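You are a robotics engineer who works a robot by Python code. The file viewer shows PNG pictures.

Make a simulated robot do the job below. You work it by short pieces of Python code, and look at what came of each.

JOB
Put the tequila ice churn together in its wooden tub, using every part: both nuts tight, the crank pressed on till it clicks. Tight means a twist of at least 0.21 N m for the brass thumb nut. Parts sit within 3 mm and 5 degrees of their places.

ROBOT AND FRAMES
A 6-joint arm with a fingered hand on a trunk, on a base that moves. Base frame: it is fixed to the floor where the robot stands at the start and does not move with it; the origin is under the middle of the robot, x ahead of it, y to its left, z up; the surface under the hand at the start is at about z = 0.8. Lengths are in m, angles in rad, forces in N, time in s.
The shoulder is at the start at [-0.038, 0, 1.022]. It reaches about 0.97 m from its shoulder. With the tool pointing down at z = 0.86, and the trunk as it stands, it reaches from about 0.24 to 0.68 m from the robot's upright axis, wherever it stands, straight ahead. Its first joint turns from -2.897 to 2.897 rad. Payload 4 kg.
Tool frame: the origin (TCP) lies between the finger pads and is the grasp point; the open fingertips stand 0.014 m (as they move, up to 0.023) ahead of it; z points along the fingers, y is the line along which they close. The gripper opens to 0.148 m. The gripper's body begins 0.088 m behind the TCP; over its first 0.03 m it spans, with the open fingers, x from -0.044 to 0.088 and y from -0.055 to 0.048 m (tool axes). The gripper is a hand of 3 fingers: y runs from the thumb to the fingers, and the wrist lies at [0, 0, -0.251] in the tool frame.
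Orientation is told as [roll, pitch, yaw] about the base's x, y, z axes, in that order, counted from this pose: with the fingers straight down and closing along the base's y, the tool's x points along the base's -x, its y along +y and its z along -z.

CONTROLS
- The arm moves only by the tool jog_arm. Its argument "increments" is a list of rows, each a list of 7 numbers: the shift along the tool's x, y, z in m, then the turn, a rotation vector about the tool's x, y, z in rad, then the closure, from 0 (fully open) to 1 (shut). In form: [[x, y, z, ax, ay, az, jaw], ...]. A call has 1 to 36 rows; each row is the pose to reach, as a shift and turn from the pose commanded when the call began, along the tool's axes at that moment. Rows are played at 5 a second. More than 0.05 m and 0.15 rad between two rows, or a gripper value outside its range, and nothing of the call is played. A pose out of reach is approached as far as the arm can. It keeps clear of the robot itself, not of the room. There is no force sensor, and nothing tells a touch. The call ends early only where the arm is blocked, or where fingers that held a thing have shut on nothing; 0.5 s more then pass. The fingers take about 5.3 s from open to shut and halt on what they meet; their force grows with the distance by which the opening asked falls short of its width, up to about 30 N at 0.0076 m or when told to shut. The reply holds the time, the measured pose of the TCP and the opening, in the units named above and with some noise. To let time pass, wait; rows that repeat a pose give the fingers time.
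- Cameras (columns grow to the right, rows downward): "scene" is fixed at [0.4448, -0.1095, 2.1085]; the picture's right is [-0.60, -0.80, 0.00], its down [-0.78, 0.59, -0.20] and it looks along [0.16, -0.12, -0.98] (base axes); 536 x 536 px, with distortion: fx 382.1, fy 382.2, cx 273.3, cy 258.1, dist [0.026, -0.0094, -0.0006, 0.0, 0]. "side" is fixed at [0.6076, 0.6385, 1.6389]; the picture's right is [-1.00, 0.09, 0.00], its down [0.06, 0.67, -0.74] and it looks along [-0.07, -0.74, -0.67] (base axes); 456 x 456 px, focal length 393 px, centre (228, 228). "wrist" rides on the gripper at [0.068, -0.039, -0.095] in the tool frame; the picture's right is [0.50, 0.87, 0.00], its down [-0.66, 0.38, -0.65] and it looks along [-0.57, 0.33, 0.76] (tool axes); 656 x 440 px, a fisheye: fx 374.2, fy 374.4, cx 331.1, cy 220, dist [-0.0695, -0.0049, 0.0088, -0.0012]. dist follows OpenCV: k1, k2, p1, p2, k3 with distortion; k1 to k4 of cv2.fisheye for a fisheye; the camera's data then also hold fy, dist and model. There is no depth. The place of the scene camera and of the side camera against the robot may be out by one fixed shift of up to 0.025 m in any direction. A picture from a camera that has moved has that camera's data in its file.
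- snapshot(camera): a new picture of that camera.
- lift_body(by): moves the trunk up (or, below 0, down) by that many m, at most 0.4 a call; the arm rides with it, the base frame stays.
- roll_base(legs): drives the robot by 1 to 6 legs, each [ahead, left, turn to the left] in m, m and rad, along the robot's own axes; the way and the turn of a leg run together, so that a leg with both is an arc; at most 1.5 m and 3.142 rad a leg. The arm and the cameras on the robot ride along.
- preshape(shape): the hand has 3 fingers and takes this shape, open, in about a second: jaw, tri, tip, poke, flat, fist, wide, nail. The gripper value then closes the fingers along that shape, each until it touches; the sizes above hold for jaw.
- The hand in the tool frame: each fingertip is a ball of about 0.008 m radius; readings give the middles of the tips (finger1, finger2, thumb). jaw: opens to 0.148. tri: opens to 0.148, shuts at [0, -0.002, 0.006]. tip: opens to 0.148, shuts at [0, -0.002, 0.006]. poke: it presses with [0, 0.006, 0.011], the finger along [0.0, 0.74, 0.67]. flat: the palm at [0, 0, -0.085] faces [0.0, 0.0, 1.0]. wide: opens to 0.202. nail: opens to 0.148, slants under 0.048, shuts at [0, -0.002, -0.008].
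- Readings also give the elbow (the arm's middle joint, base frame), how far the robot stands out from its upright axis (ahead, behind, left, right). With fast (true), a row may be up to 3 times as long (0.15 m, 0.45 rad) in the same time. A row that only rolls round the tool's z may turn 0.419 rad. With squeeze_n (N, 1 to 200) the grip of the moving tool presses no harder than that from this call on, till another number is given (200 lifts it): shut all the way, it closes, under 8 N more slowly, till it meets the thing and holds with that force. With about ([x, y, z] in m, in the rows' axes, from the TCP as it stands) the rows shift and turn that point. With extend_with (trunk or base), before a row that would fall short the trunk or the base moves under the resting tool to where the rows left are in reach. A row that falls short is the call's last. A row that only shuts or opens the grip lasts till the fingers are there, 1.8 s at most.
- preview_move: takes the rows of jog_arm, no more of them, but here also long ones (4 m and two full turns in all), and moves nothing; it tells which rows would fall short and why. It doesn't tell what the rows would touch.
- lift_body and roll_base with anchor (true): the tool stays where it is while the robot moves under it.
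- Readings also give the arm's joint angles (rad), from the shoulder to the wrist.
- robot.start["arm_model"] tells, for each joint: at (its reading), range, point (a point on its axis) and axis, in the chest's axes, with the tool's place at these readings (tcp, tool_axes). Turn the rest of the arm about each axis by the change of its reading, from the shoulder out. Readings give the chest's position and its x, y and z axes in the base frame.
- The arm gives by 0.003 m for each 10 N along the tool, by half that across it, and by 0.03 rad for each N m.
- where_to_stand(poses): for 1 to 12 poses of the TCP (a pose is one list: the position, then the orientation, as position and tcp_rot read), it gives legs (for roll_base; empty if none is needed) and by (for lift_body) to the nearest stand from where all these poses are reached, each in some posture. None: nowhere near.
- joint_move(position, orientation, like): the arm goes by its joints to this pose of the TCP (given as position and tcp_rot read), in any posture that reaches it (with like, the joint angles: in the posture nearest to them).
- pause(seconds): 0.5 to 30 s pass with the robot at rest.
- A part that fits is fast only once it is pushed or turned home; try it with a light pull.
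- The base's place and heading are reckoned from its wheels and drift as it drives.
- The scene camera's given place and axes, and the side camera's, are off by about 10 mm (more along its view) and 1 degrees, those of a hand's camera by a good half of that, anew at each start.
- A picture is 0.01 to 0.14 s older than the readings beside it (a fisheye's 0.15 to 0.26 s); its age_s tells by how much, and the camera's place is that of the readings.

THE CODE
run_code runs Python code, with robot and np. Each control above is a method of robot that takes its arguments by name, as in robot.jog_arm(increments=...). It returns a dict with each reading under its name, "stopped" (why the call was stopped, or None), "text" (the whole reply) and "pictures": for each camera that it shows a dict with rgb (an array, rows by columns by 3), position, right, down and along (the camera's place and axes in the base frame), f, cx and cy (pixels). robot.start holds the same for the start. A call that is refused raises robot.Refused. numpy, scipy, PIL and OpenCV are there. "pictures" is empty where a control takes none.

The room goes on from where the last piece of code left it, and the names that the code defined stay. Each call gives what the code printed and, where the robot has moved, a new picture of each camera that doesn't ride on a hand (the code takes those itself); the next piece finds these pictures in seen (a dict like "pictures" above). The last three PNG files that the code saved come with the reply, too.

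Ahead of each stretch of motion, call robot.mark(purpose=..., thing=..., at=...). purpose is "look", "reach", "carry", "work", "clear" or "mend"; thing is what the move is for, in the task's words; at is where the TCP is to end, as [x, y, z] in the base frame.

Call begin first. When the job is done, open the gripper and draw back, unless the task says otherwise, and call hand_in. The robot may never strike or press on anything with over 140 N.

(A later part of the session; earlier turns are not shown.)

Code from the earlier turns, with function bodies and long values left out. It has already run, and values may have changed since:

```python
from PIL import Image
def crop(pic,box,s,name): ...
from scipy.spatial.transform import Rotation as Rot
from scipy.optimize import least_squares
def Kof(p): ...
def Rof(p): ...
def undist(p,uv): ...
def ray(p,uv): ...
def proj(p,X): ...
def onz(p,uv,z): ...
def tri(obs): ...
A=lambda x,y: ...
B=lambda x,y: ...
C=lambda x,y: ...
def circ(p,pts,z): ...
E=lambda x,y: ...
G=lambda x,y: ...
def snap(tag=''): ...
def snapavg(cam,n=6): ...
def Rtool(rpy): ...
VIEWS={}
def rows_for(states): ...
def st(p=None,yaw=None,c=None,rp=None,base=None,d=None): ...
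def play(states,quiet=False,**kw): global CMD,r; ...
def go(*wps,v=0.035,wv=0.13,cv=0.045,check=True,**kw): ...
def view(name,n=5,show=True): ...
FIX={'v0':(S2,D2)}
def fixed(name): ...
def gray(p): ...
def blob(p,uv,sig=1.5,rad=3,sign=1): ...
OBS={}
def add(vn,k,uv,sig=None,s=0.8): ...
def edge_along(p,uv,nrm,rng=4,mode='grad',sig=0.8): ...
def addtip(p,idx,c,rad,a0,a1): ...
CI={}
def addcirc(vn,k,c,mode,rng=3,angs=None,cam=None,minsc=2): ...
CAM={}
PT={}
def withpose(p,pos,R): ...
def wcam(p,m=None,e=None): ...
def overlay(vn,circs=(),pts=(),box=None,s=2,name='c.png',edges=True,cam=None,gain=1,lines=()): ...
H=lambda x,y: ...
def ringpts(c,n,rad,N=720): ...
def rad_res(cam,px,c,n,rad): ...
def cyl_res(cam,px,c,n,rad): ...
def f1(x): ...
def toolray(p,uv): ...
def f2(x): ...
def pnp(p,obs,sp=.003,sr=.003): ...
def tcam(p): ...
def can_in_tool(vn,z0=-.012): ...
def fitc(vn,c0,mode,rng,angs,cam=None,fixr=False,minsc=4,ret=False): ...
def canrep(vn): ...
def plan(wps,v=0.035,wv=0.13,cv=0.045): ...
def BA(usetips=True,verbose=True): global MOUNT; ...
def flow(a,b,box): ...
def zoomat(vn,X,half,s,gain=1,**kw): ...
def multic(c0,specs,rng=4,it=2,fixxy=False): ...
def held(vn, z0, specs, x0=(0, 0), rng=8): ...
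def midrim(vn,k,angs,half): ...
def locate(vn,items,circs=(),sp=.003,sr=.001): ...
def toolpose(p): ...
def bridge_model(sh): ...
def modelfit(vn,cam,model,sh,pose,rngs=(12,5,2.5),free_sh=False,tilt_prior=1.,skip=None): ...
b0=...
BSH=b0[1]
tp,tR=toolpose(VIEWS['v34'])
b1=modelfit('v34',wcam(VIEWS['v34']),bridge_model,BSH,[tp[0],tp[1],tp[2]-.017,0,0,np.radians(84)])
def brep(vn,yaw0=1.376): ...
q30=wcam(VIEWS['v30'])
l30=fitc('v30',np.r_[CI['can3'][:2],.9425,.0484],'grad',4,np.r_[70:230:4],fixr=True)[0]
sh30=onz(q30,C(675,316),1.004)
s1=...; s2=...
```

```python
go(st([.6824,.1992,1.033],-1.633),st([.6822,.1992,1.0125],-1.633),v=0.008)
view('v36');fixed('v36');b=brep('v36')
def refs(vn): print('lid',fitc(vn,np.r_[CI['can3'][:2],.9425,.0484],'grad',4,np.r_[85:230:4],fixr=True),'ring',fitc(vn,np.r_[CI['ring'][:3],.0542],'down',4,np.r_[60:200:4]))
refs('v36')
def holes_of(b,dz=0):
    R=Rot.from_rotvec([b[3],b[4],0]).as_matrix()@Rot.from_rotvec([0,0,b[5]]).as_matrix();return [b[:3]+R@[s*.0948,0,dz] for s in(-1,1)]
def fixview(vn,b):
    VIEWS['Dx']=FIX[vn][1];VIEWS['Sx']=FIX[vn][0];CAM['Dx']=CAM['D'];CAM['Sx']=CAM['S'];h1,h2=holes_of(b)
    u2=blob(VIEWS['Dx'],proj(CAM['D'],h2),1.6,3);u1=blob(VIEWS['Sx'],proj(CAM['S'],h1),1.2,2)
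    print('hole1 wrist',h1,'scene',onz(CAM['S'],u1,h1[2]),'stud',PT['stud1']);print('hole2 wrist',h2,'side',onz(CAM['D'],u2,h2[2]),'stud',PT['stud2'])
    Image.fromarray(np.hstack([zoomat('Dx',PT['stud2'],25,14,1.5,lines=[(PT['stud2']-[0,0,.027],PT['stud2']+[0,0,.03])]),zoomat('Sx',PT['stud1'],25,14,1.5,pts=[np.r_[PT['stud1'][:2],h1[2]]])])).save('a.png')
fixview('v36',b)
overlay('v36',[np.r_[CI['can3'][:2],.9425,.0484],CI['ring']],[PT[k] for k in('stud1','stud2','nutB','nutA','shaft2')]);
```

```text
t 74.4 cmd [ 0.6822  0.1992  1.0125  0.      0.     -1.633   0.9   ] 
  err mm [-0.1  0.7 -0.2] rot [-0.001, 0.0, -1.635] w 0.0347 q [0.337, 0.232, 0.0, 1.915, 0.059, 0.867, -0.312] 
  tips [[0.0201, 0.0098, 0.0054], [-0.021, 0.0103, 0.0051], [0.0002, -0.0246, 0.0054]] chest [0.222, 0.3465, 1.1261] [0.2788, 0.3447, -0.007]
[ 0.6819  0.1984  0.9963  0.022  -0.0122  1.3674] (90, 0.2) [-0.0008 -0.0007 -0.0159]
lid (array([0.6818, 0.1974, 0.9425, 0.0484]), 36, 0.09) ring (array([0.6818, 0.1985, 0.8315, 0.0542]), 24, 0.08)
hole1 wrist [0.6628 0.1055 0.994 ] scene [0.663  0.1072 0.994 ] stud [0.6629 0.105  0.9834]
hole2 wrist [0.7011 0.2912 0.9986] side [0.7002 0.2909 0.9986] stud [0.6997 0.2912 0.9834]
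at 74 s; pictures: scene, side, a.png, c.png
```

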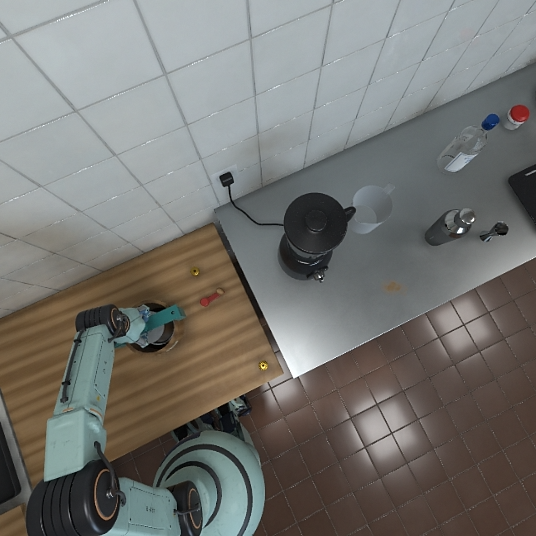

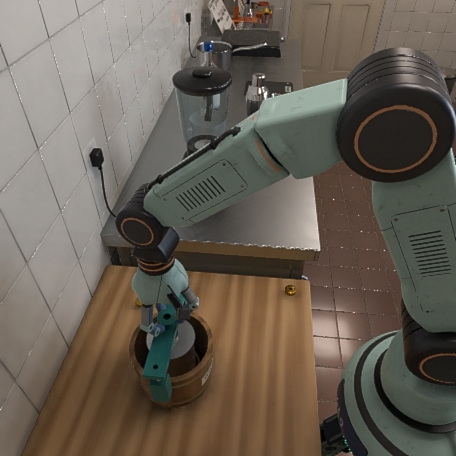

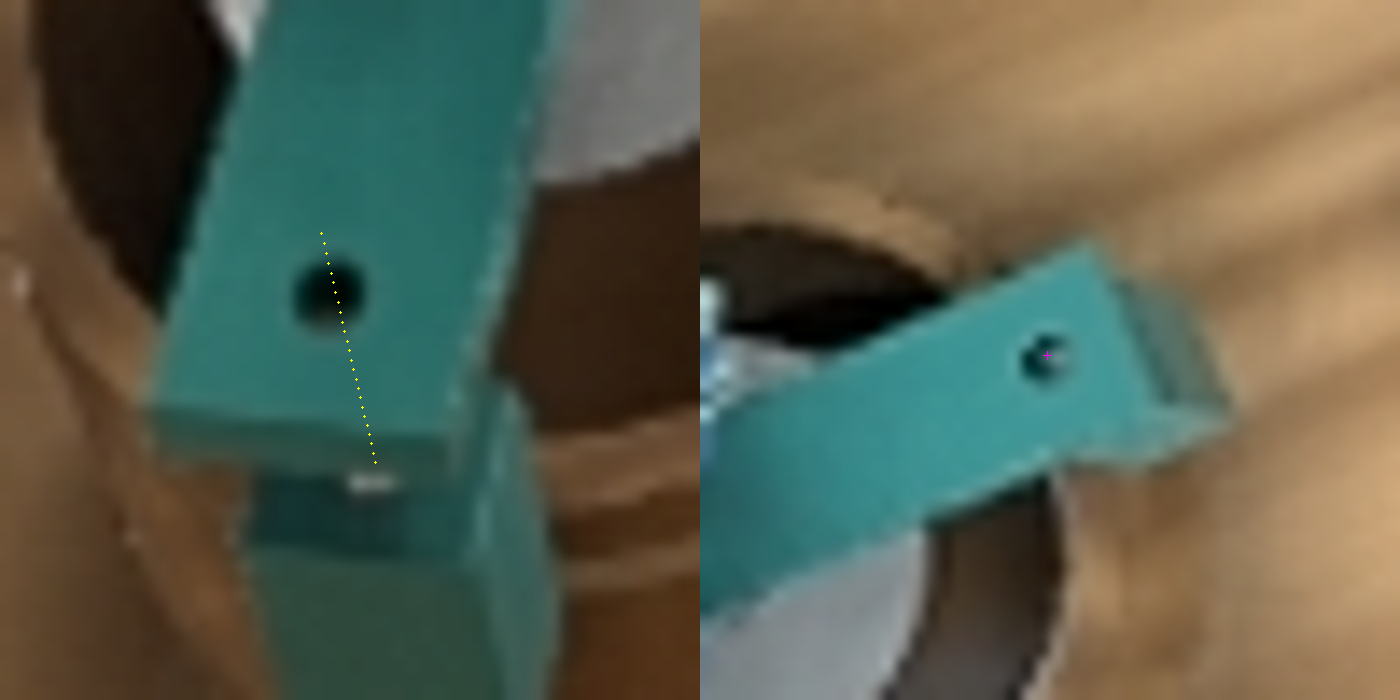

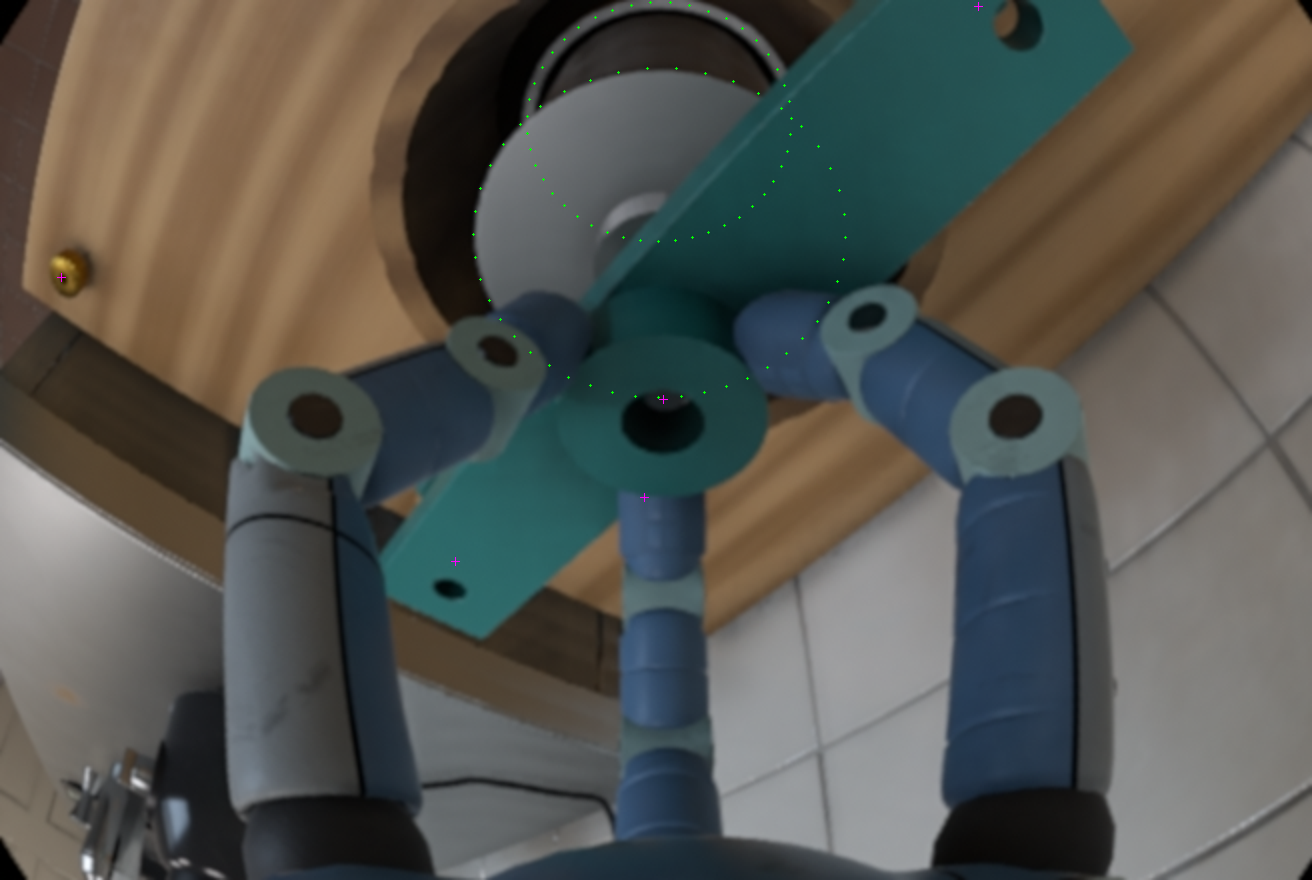

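```python
def rp_for(w,yaw): return (Rot.from_rotvec([0,0,-yaw]).as_matrix()@np.r_[w,0])[:2]
yw=-1.625; TW=np.array([-.018,.008])
go(st([.6822,.1993,1.0105],yw,rp=rp_for(TW,yw)),st([.6822,.1993,.997],yw,rp=rp_for(TW,yw)),v=0.005,wv=.03)
view('v37');fixed('v37');b=brep('v37');refs('v37')
fixview('v37',b)
overlay('v37',[],[PT[k] for k in('stud1','stud2','nutB','nutA','shaft2')]);
```

```text
t 76.3 cmd [ 0.6822  0.1993  0.997  -0.007  -0.0184 -1.625   0.9   ] 
  err mm [ 0.1  1.5 -0.3] rot [-0.006, -0.019, -1.627] w 0.0347 q [0.323, 0.255, 0.0, 1.932, 0.033, 0.826, -0.291] 
  tips [[0.0199, 0.0092, 0.0053], [-0.021, 0.0103, 0.0051], [0.0002, -0.0246, 0.0054]] chest [0.2221, 0.3465, 1.1261] [0.2788, 0.3447, -0.007]
[ 0.6819  0.1985  0.9812  0.0017 -0.007   1.3803] (76, 0.26) [-0.001  -0.0007 -0.0158]
lid (array([0.6819, 0.1972, 0.9425, 0.0484]), 33, 0.11) ring (array([0.6814, 0.1983, 0.8315, 0.054 ]), 24, 0.08)
hole1 wrist [0.664  0.1054 0.9809] scene [0.666  0.1023 0.9809] stud [0.6629 0.105  0.9834]
hole2 wrist [0.6999 0.2916 0.9815] side [0.7006 0.2954 0.9815] stud [0.6997 0.2912 0.9834]
at 76 s; pictures: scene, side, a.png, c.png
```

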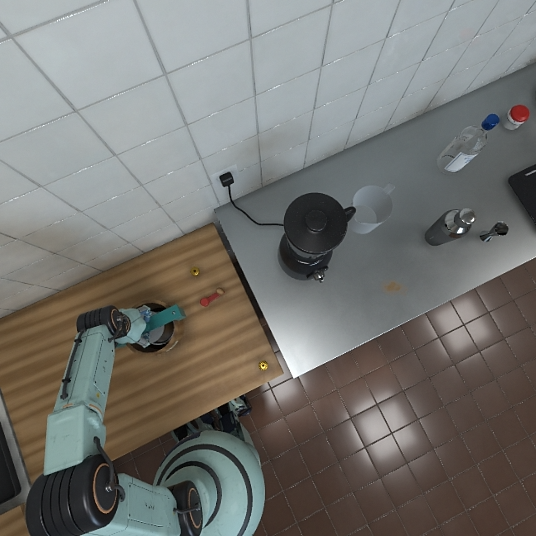

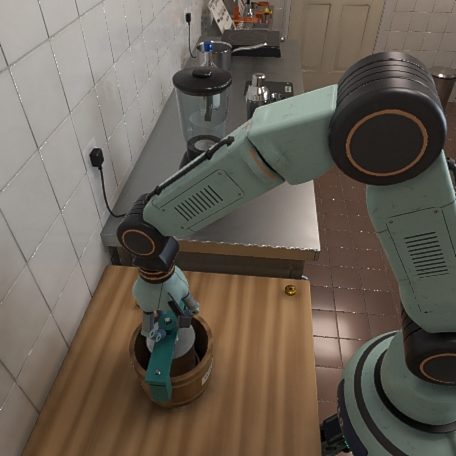

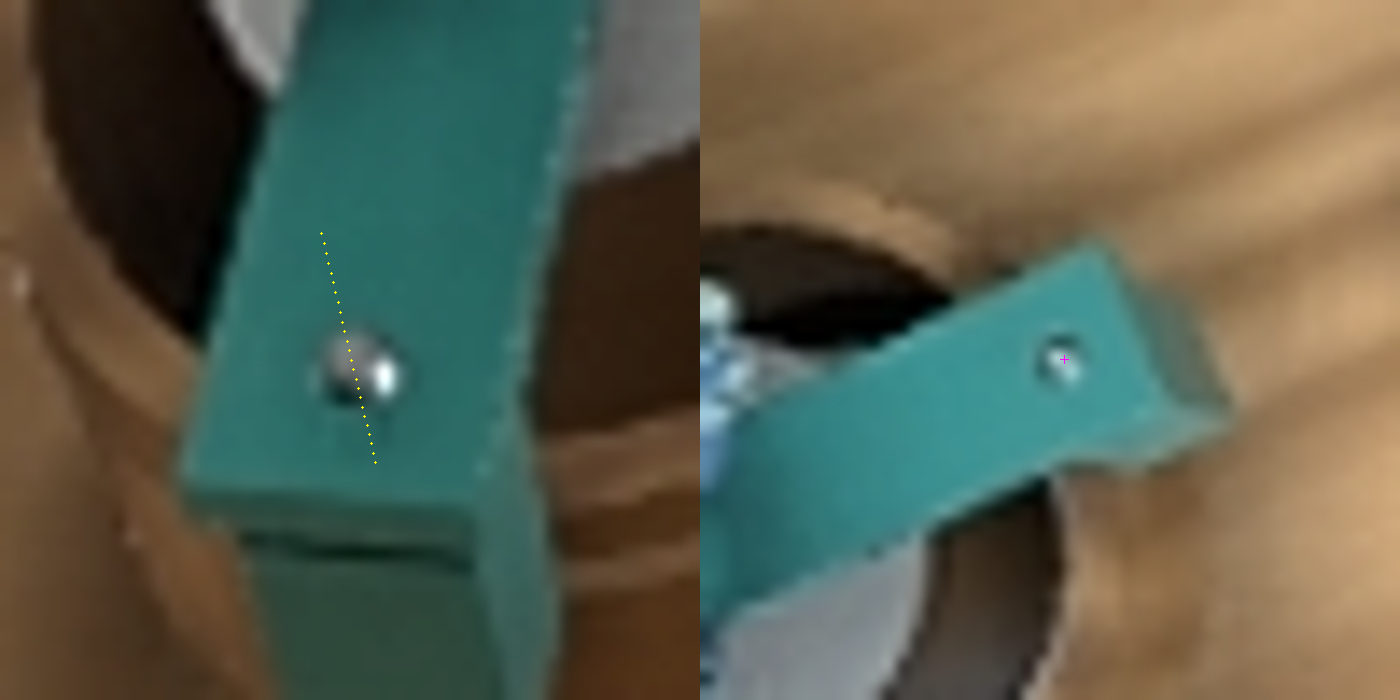

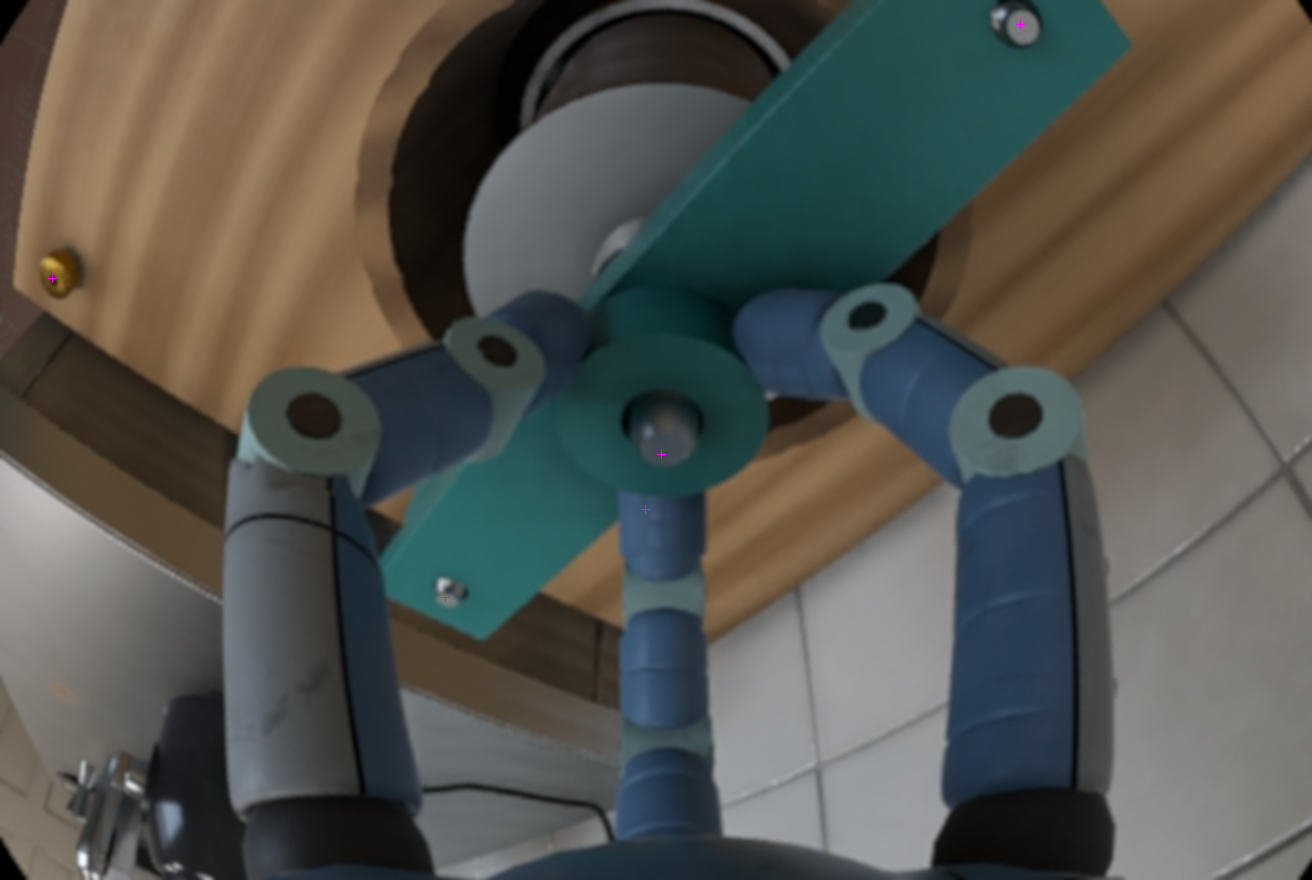

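```python
q=wcam(VIEWS['v29']);print([(z,onz(q,C(491,657),z)) for z in(.955,.957,.959)], onz(q,C(480,750),.983))
go(st([.6822,.1993,.9795],-1.627),v=0.007)
view('v38');fixed('v38');b=brep('v38');refs('v38')
overlay('v38',[],[PT[k] for k in('stud1','stud2','nutB','nutA','shaft2')]);crop(FIX['v38'][1],(125,280,225,410),7,'a.png')
```

```text
[(0.955, array([0.663 , 0.1058, 0.955 ])), (0.957, array([0.6628, 0.1091, 0.957 ])), (0.959, array([0.6626, 0.1124, 0.959 ]))] [0.6635 0.1057 0.983 ]
t 78.0 cmd [ 0.6822  0.1993  0.9795 -0.007  -0.0184 -1.627   0.9   ] 
  err mm [ 0.7 -0.3  5. ] rot [-0.002, -0.018, -1.627] w 0.0349 q [0.325, 0.279, 0.0, 1.943, 0.037, 0.791, -0.295] 
  tips [[0.0208, 0.0083, 0.0053], [-0.021, 0.0103, 0.0051], [0.0002, -0.0246, 0.0054]] chest [0.2214, 0.3467, 1.1261] [0.2788, 0.3447, -0.007]
[ 0.6818  0.1977  0.9661 -0.0011 -0.0035  1.3863] (65, 0.31) [-0.0012 -0.0008 -0.0155]
lid (array([0.6818, 0.1979, 0.9425, 0.0484]), 29, 0.1) ring (array([0.6811, 0.199 , 0.8315, 0.0537]), 24, 0.06)
at 78 s; pictures: scene, side, c.png, a.png
```

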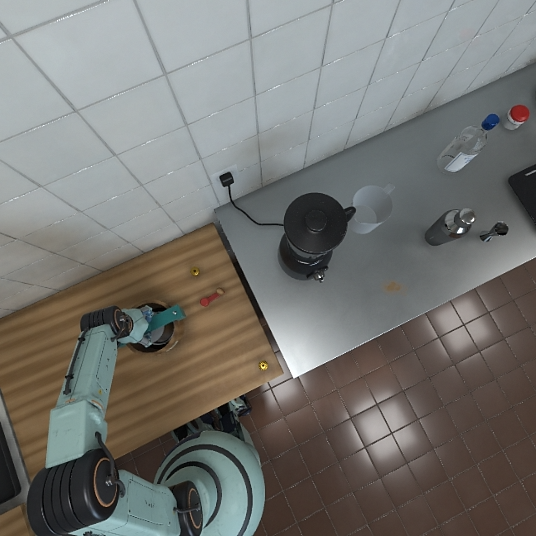

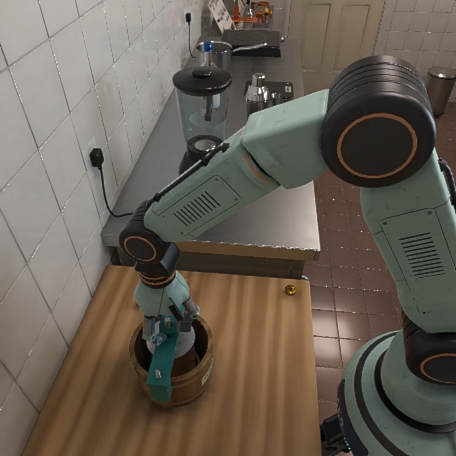

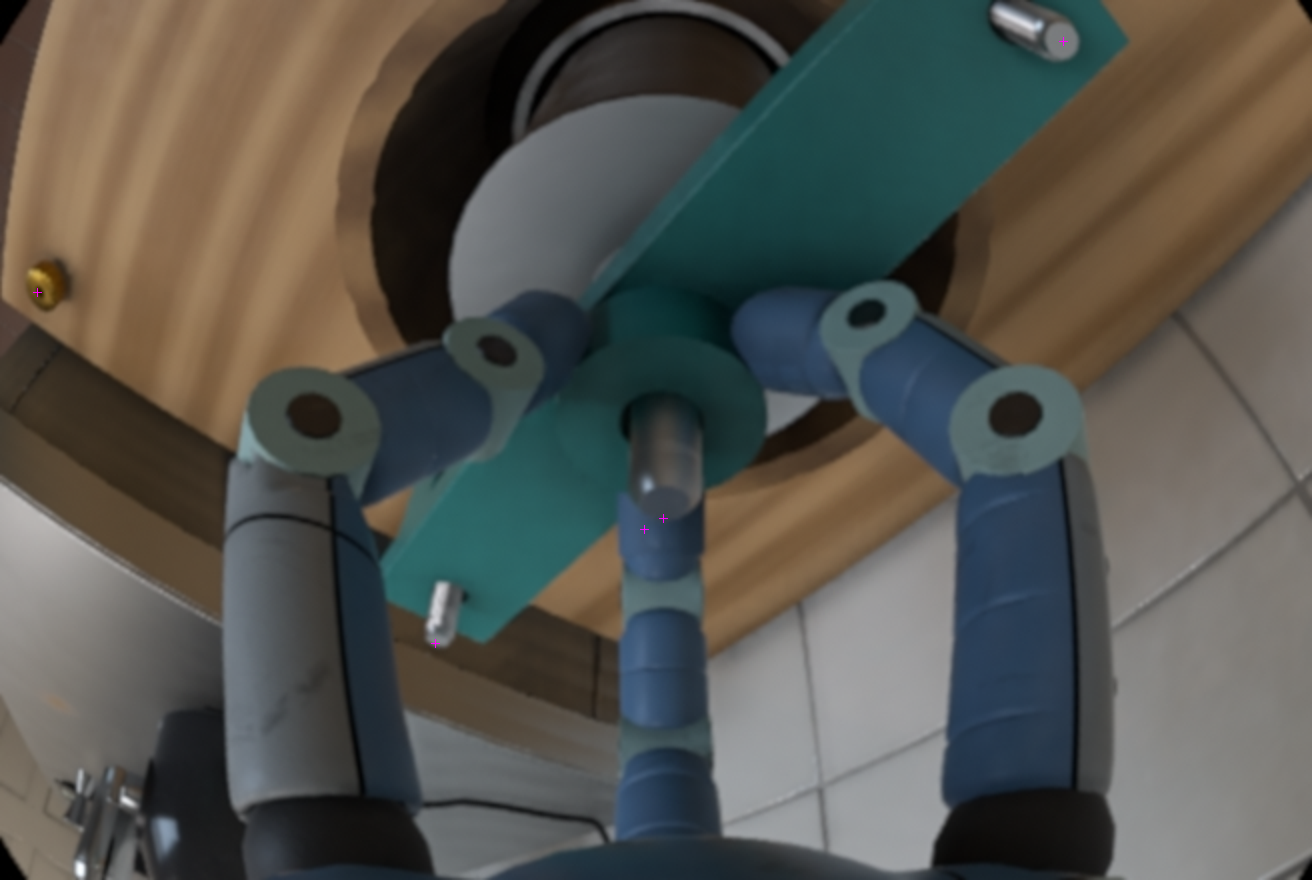

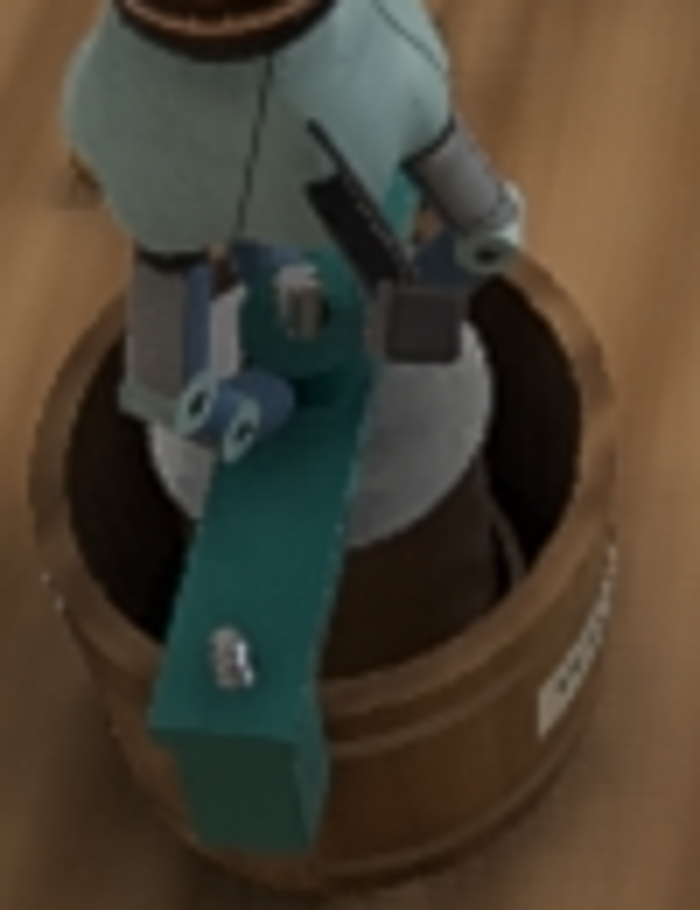

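```python
robot.mark(purpose='clear',thing='bridge on the posts',at=[0.682,0.199,1.04])
play([st([.6822,.1993,.9825],c=0.88),st([.6822,.1993,.9825],c=0.63)])
go(st([.6822,.1993,1.04],-1.3,rp=[0,0],c=0.62),v=0.03)
view('v39');fixed('v39')
b=modelfit('v39',wcam(VIEWS['v39']),bridge_model,BSH,[.682,.198,.965,0,0,1.38],(6,3,2));print(b);refs('v39')
overlay('v39',[],[PT[k] for k in('stud1','stud2','nutB','nutA','shaft2')]);
Image.fromarray(np.hstack([zoomat('v29',PT['stud1']-[0,0,.014],32,8,1.),zoomat('v27',PT['stud2']-[0,0,.014],32,8,1.),zoomat('v21',PT['nutA']-[0,0,.006],32,8,1.)])).save('a.png')
```

```text
t 79.5 cmd [ 0.6822  0.1993  0.9825 -0.007  -0.0184 -1.627   0.63  ] 
  err mm [0.7 0.2 1.9] rot [-0.002, -0.016, -1.627] w 0.058 q [0.326, 0.276, 0.0, 1.944, 0.038, 0.792, -0.298] 
  tips [[0.0335, 0.0192, 0.0051], [-0.0329, 0.0183, 0.0063], [-0.0001, -0.0364, 0.0064]] chest [0.2215, 0.3465, 1.1261] [0.2788, 0.3447, -0.007]
t 80.8 cmd [ 0.6822  0.1993  1.04    0.      0.     -1.3     0.62  ] 
  err mm [-0.7  0.   1. ] rot [0.002, -0.004, -1.299] w 0.0552 q [0.339, 0.188, 0.0, 1.888, 0.052, 0.934, -0.642] 
  tips [[0.031, 0.0179, 0.0057], [-0.0305, 0.0179, 0.0056], [-0.0001, -0.0364, 0.0064]] chest [0.222, 0.3465, 1.1261] [0.2788, 0.3447, -0.007]
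(array([ 0.6856,  0.1976,  0.965 ,  0.0613, -0.0423,  1.4419]), array([  0.1115,   0.0188,   0.0163, -51.4939,   0.0047,   0.0073]), 64, 0.25)
lid (array([0.6832, 0.1975, 0.9425, 0.0484]), 33, 0.09) ring (array([0.6835, 0.1984, 0.8315, 0.0546]), 19, 0.03)
at 81 s; pictures: scene, side, c.png, a.png
```

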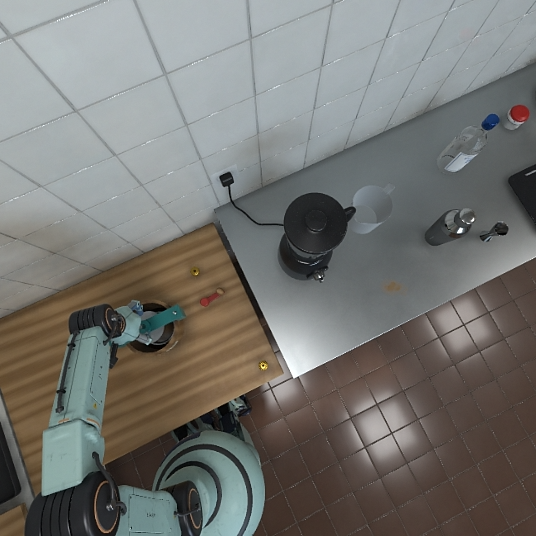

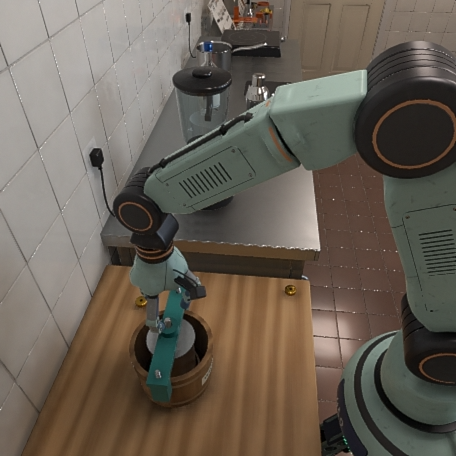

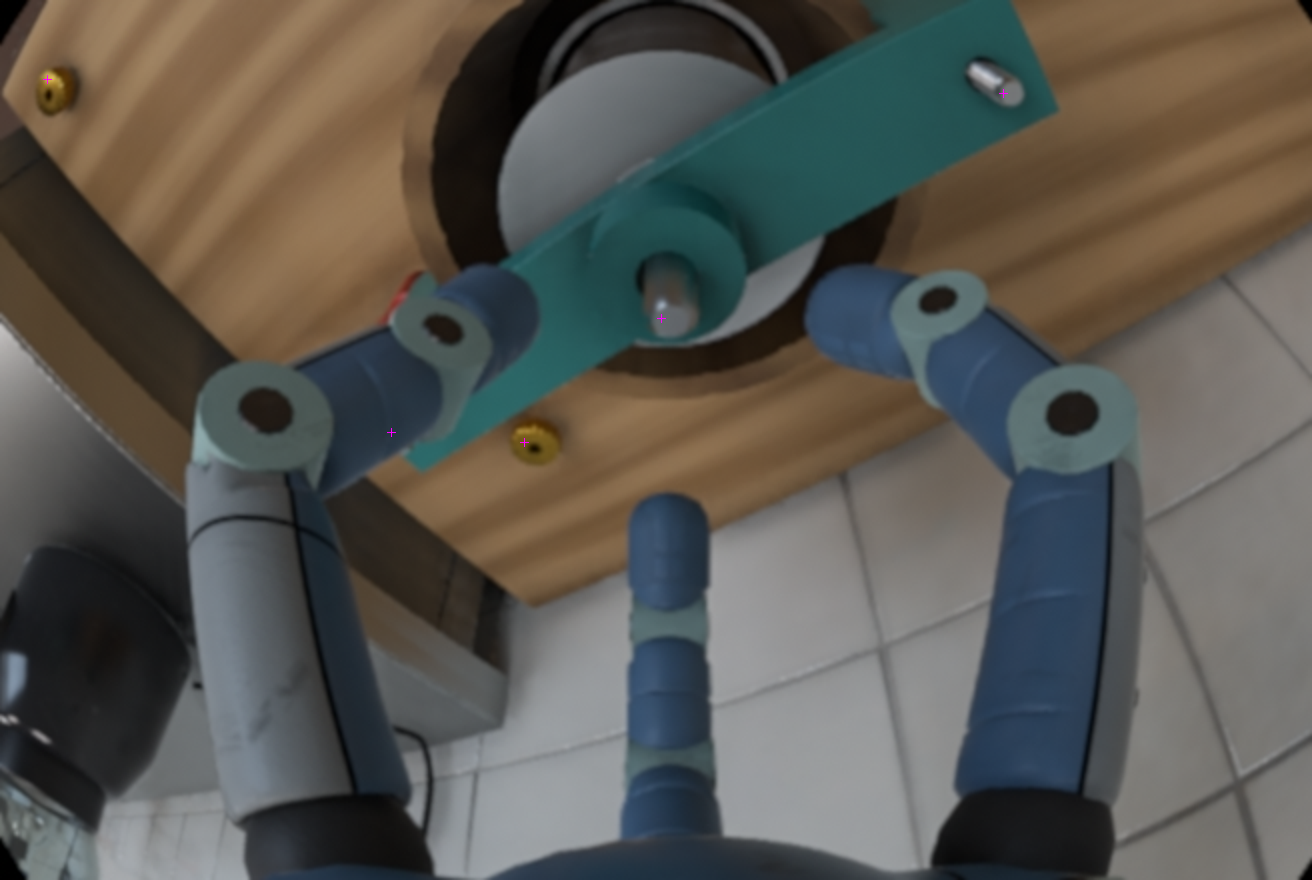

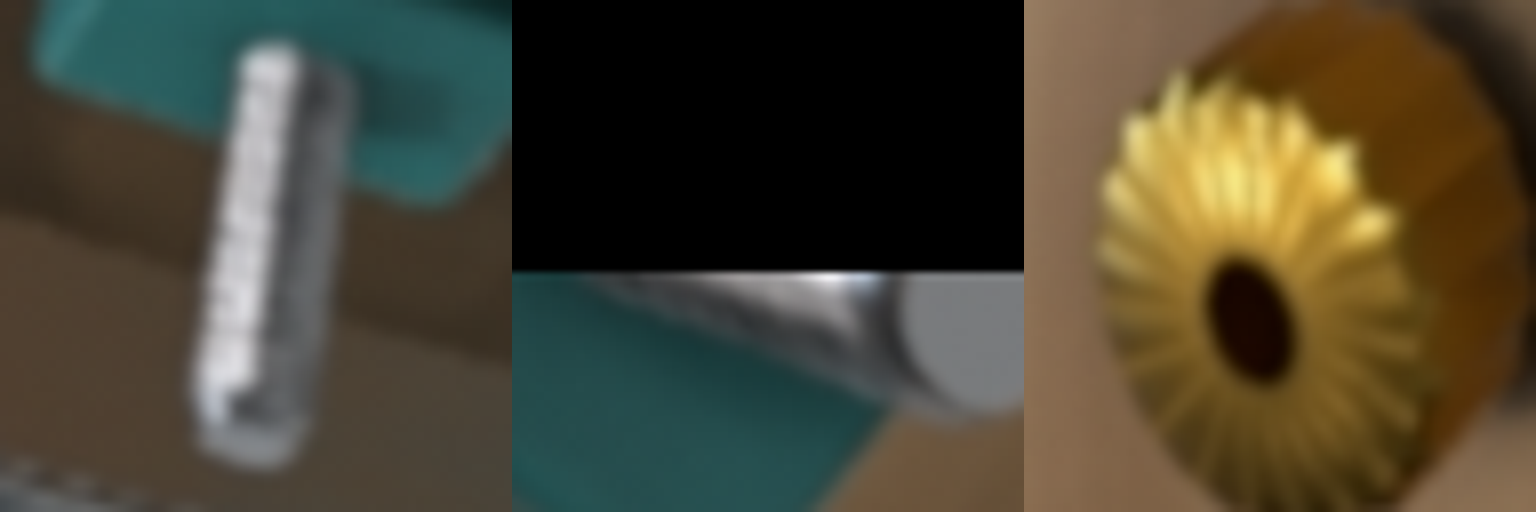

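```python
robot.mark(purpose='reach',thing='first brass thumb nut',at=[0.772,-0.001,0.817])
go(st([.735,.09,1.04],-.8,c=0.64),st([.768,.012,.97],-.5,c=0.65),st([.7718,-.001,.862],-.5,c=0.65))
view('v40');fixed('v40')
print(fitc('v40',np.r_[PT['nutB'],.004],'up',7,None),toolpose(VIEWS['v40'])[0])
overlay('v40',[np.r_[PT['nutB'],.0155],np.r_[PT['nutB'][:2],.8015,.0155]],[PT[k] for k in('nutB','tbr','t3')]);
crop(FIX['v40'][1],(125,280,225,410),7,'a.png')
```

```text
t 83.8 cmd [ 0.7718 -0.001   0.862   0.      0.     -0.5     0.65  ] 
  err mm [1.  0.9 0.5] rot [-0.001, 0.003, -0.502] w 0.0519 q [0.585, 0.866, 0.0, 1.265, 0.096, 0.902, -1.714] 
  tips [[0.0302, 0.0167, 0.0062], [-0.0299, 0.0166, 0.006], [0.0, -0.0339, 0.0059]] chest [0.2219, 0.3465, 1.1261] [0.2788, 0.3447, -0.007]
(array([ 0.7709, -0.0013,  0.8149,  0.004 ]), 36, 0.06) [ 0.7726 -0.0011  0.8622]
at 84 s; pictures: scene, side, c.png, a.png
```

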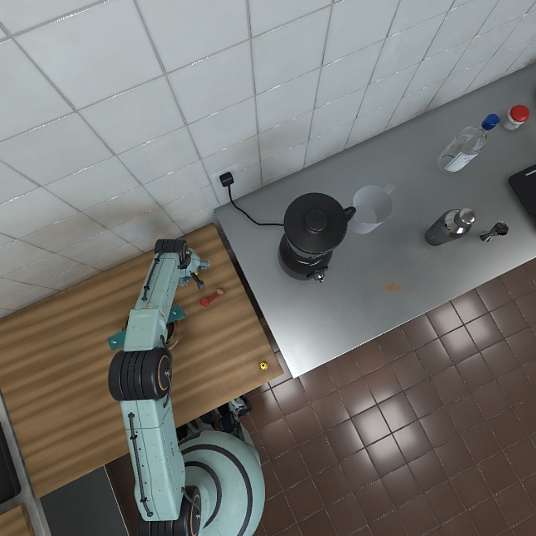

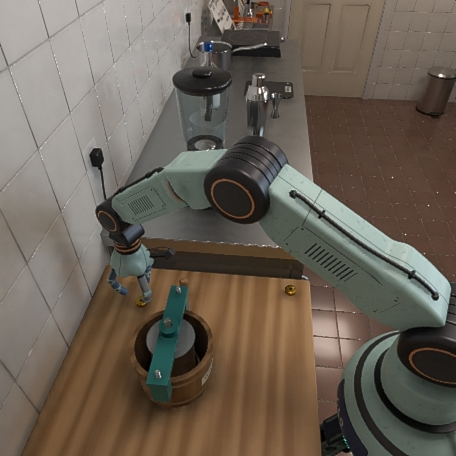

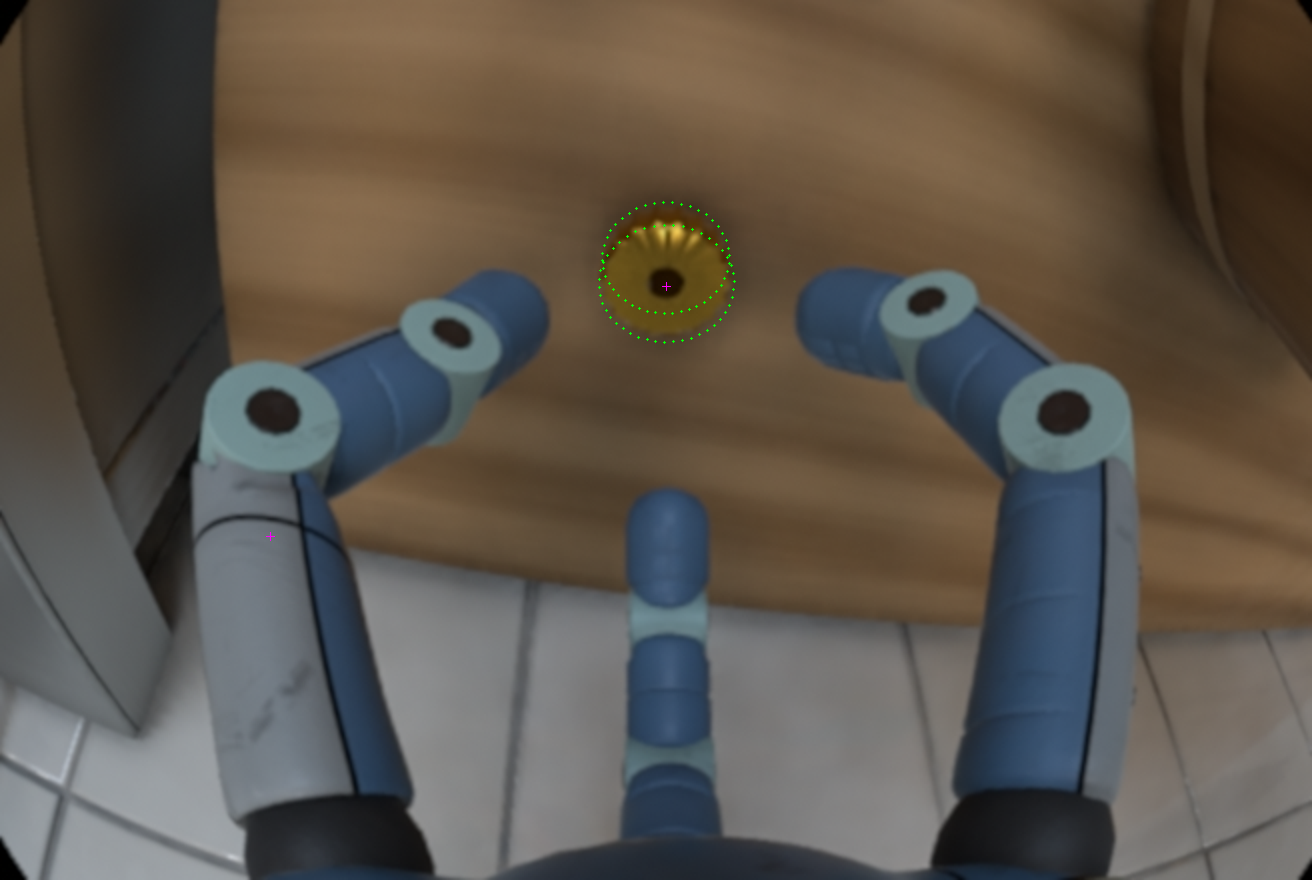

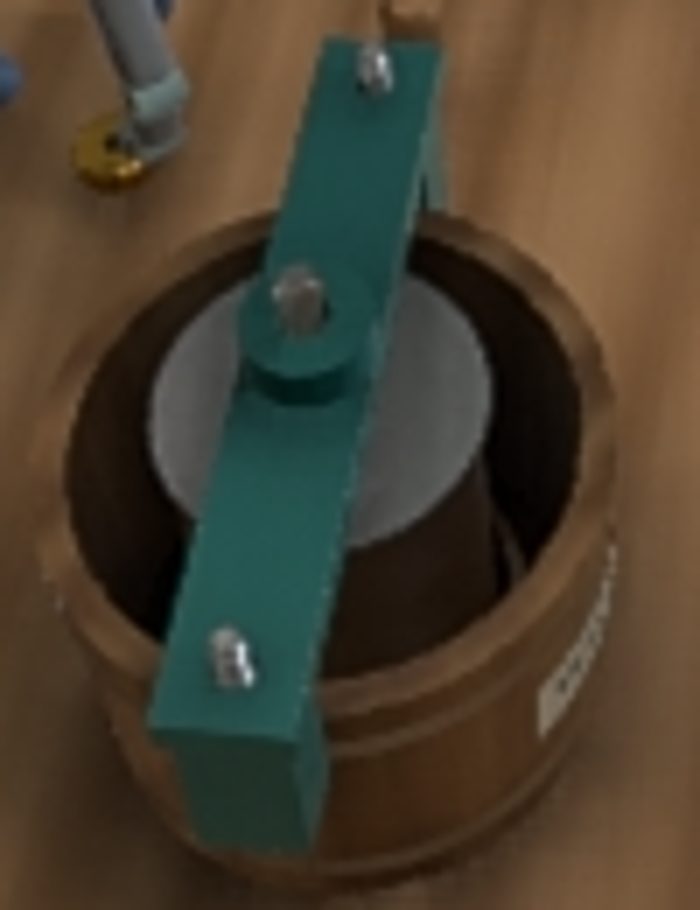

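```python
go(st([.7709,-.0012,.8185],c=0.70),v=0.02)
view('v41')
def nut_in_tool(vn,z0,rng=8):
    p=VIEWS[vn];q=tcam(p)
    u=blob(p,proj(q,[0,0,z0]),7,14); c=np.r_[onz(q,u,z0),.004]
    return fitc(vn,c,'up',4,None,cam=q),u
print(nut_in_tool('v40',.0485),nut_in_tool('v41',.005))
X=tri([(wcam(VIEWS[v]),proj(tcam(VIEWS[v]),nut_in_tool(v,z)[0][0][:3])) for v,z in(('v40',.0485),('v41',.005))]+[(CAM[v],OBS[(v,'nutB')][0]) for v in('v19','v20','v2')]);print(X)
overlay('v41',[np.r_[X[0],.0145],np.r_[X[0][:2],X[0][2]-.012,.0145]],[X[0]],box=(230,120,440,280),s=6,gain=1.3);
```

```text
t 85.1 cmd [ 0.7709 -0.0012  0.8185  0.      0.     -0.5     0.7   ] 
  err mm [ 0.2 -0.2  0.7] rot [-0.001, 0.003, -0.502] w 0.0452 q [0.581, 0.939, 0.0, 1.255, 0.099, 0.838, -1.717] 
  tips [[0.0261, 0.0148, 0.006], [-0.0259, 0.0152, 0.0063], [-0.0005, -0.0306, 0.0064]] chest [0.2219, 0.3465, 1.1261] [0.2788, 0.3447, -0.007]
((array([ 0.0007, -0.0006,  0.0485,  0.004 ]), 36, 0.05), (np.float64(332.57297066108157), np.float64(140.60629496167343))) ((array([-0.    ,  0.0005,  0.005 ,  0.0041]), 36, 0.04), (np.float64(335.7182069328882), np.float64(200.9913970837471)))
(array([ 0.7714, -0.0013,  0.8147]), [[0.0, 0.9], [0.3, 0.9], [-0.2, 0.0], [-0.3, -0.2], [-0.1, -0.1]])
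at 85 s; pictures: scene, side, c.png
```

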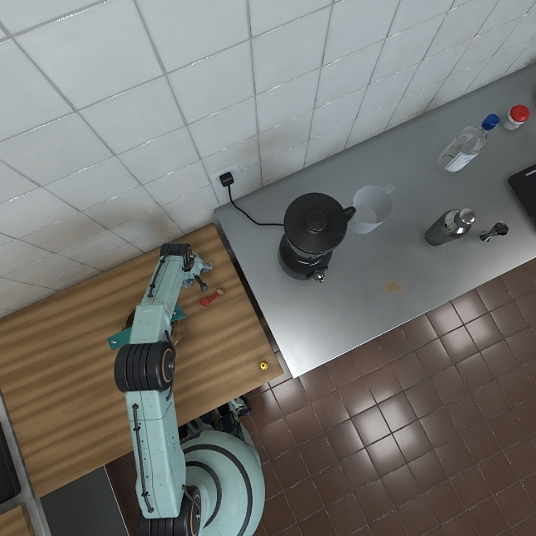

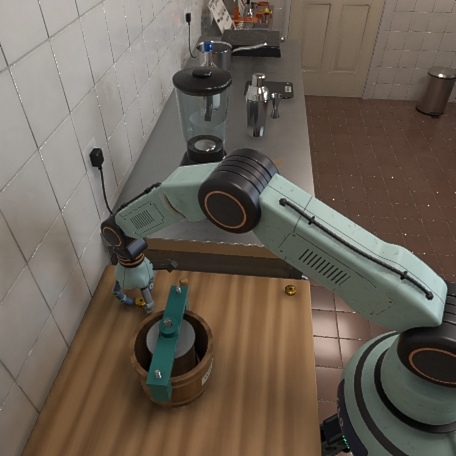

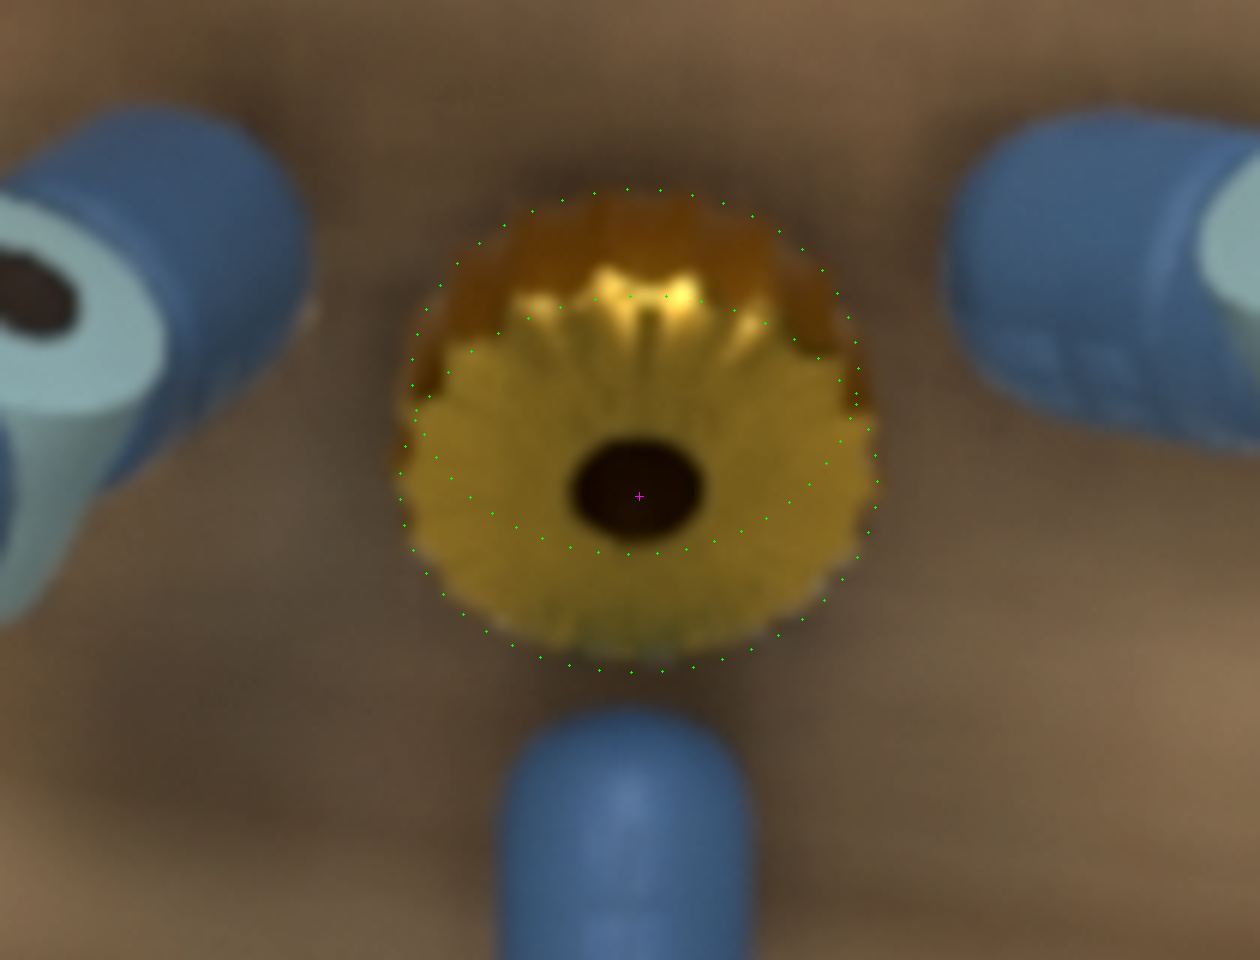

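```python
play([st(d=[0,0,-.0008],c=0.73),st(d=[0,0,-.0008],c=0.95)],squeeze_n=14)
view('v42',show=False)
robot.mark(purpose='carry',thing='first brass thumb nut onto the right stud',at=[0.663,0.105,0.995])
go(st(d=[0,0,.03]),v=0.012)
view('v43',show=False)
Image.fromarray(np.vstack([overlay(v,box=(230,135,440,255),s=5,gain=1.3,name=None) for v in('v42','v43')])).save('c.png')
print(nut_in_tool('v42',.004),nut_in_tool('v43',.004))
```

```text
t 86.9 cmd [ 0.7709 -0.0012  0.8177  0.      0.     -0.5     0.95  ] 
  err mm [ 0.7 -0.1 -0.6] rot [-0.001, 0.003, -0.502] w 0.0302 q [0.581, 0.941, 0.0, 1.257, 0.099, 0.836, -1.717] 
  tips [[0.0182, 0.0087, 0.0036], [-0.0183, 0.0099, 0.0048], [0.0001, -0.0193, 0.0038]] chest [0.2219, 0.3465, 1.1261] [0.2788, 0.3447, -0.007]
t 88.3 cmd [ 0.7709 -0.0012  0.8477  0.      0.     -0.5     0.95  ] 
  err mm [ 0.   0.  -0.2] rot [-0.001, 0.002, -0.502] w 0.0305 q [0.585, 0.887, 0.0, 1.271, 0.098, 0.876, -1.717] 
  tips [[0.0171, 0.0103, 0.0039], [-0.0186, 0.0089, 0.0041], [0.0001, -0.0184, 0.0038]] chest [0.2219, 0.3465, 1.1261] [0.2788, 0.3447, -0.007]
((array([-0.0024,  0.0023,  0.004 ,  0.0042]), 36, 0.04), (np.float64(336.75930927825004), np.float64(208.98624066547313))) ((array([-0.0026,  0.0032,  0.004 ,  0.0042]), 36, 0.05), (np.float64(338.85930927825007), np.float64(210.38624066547314)))
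at 88 s; pictures: scene, side, c.png
```

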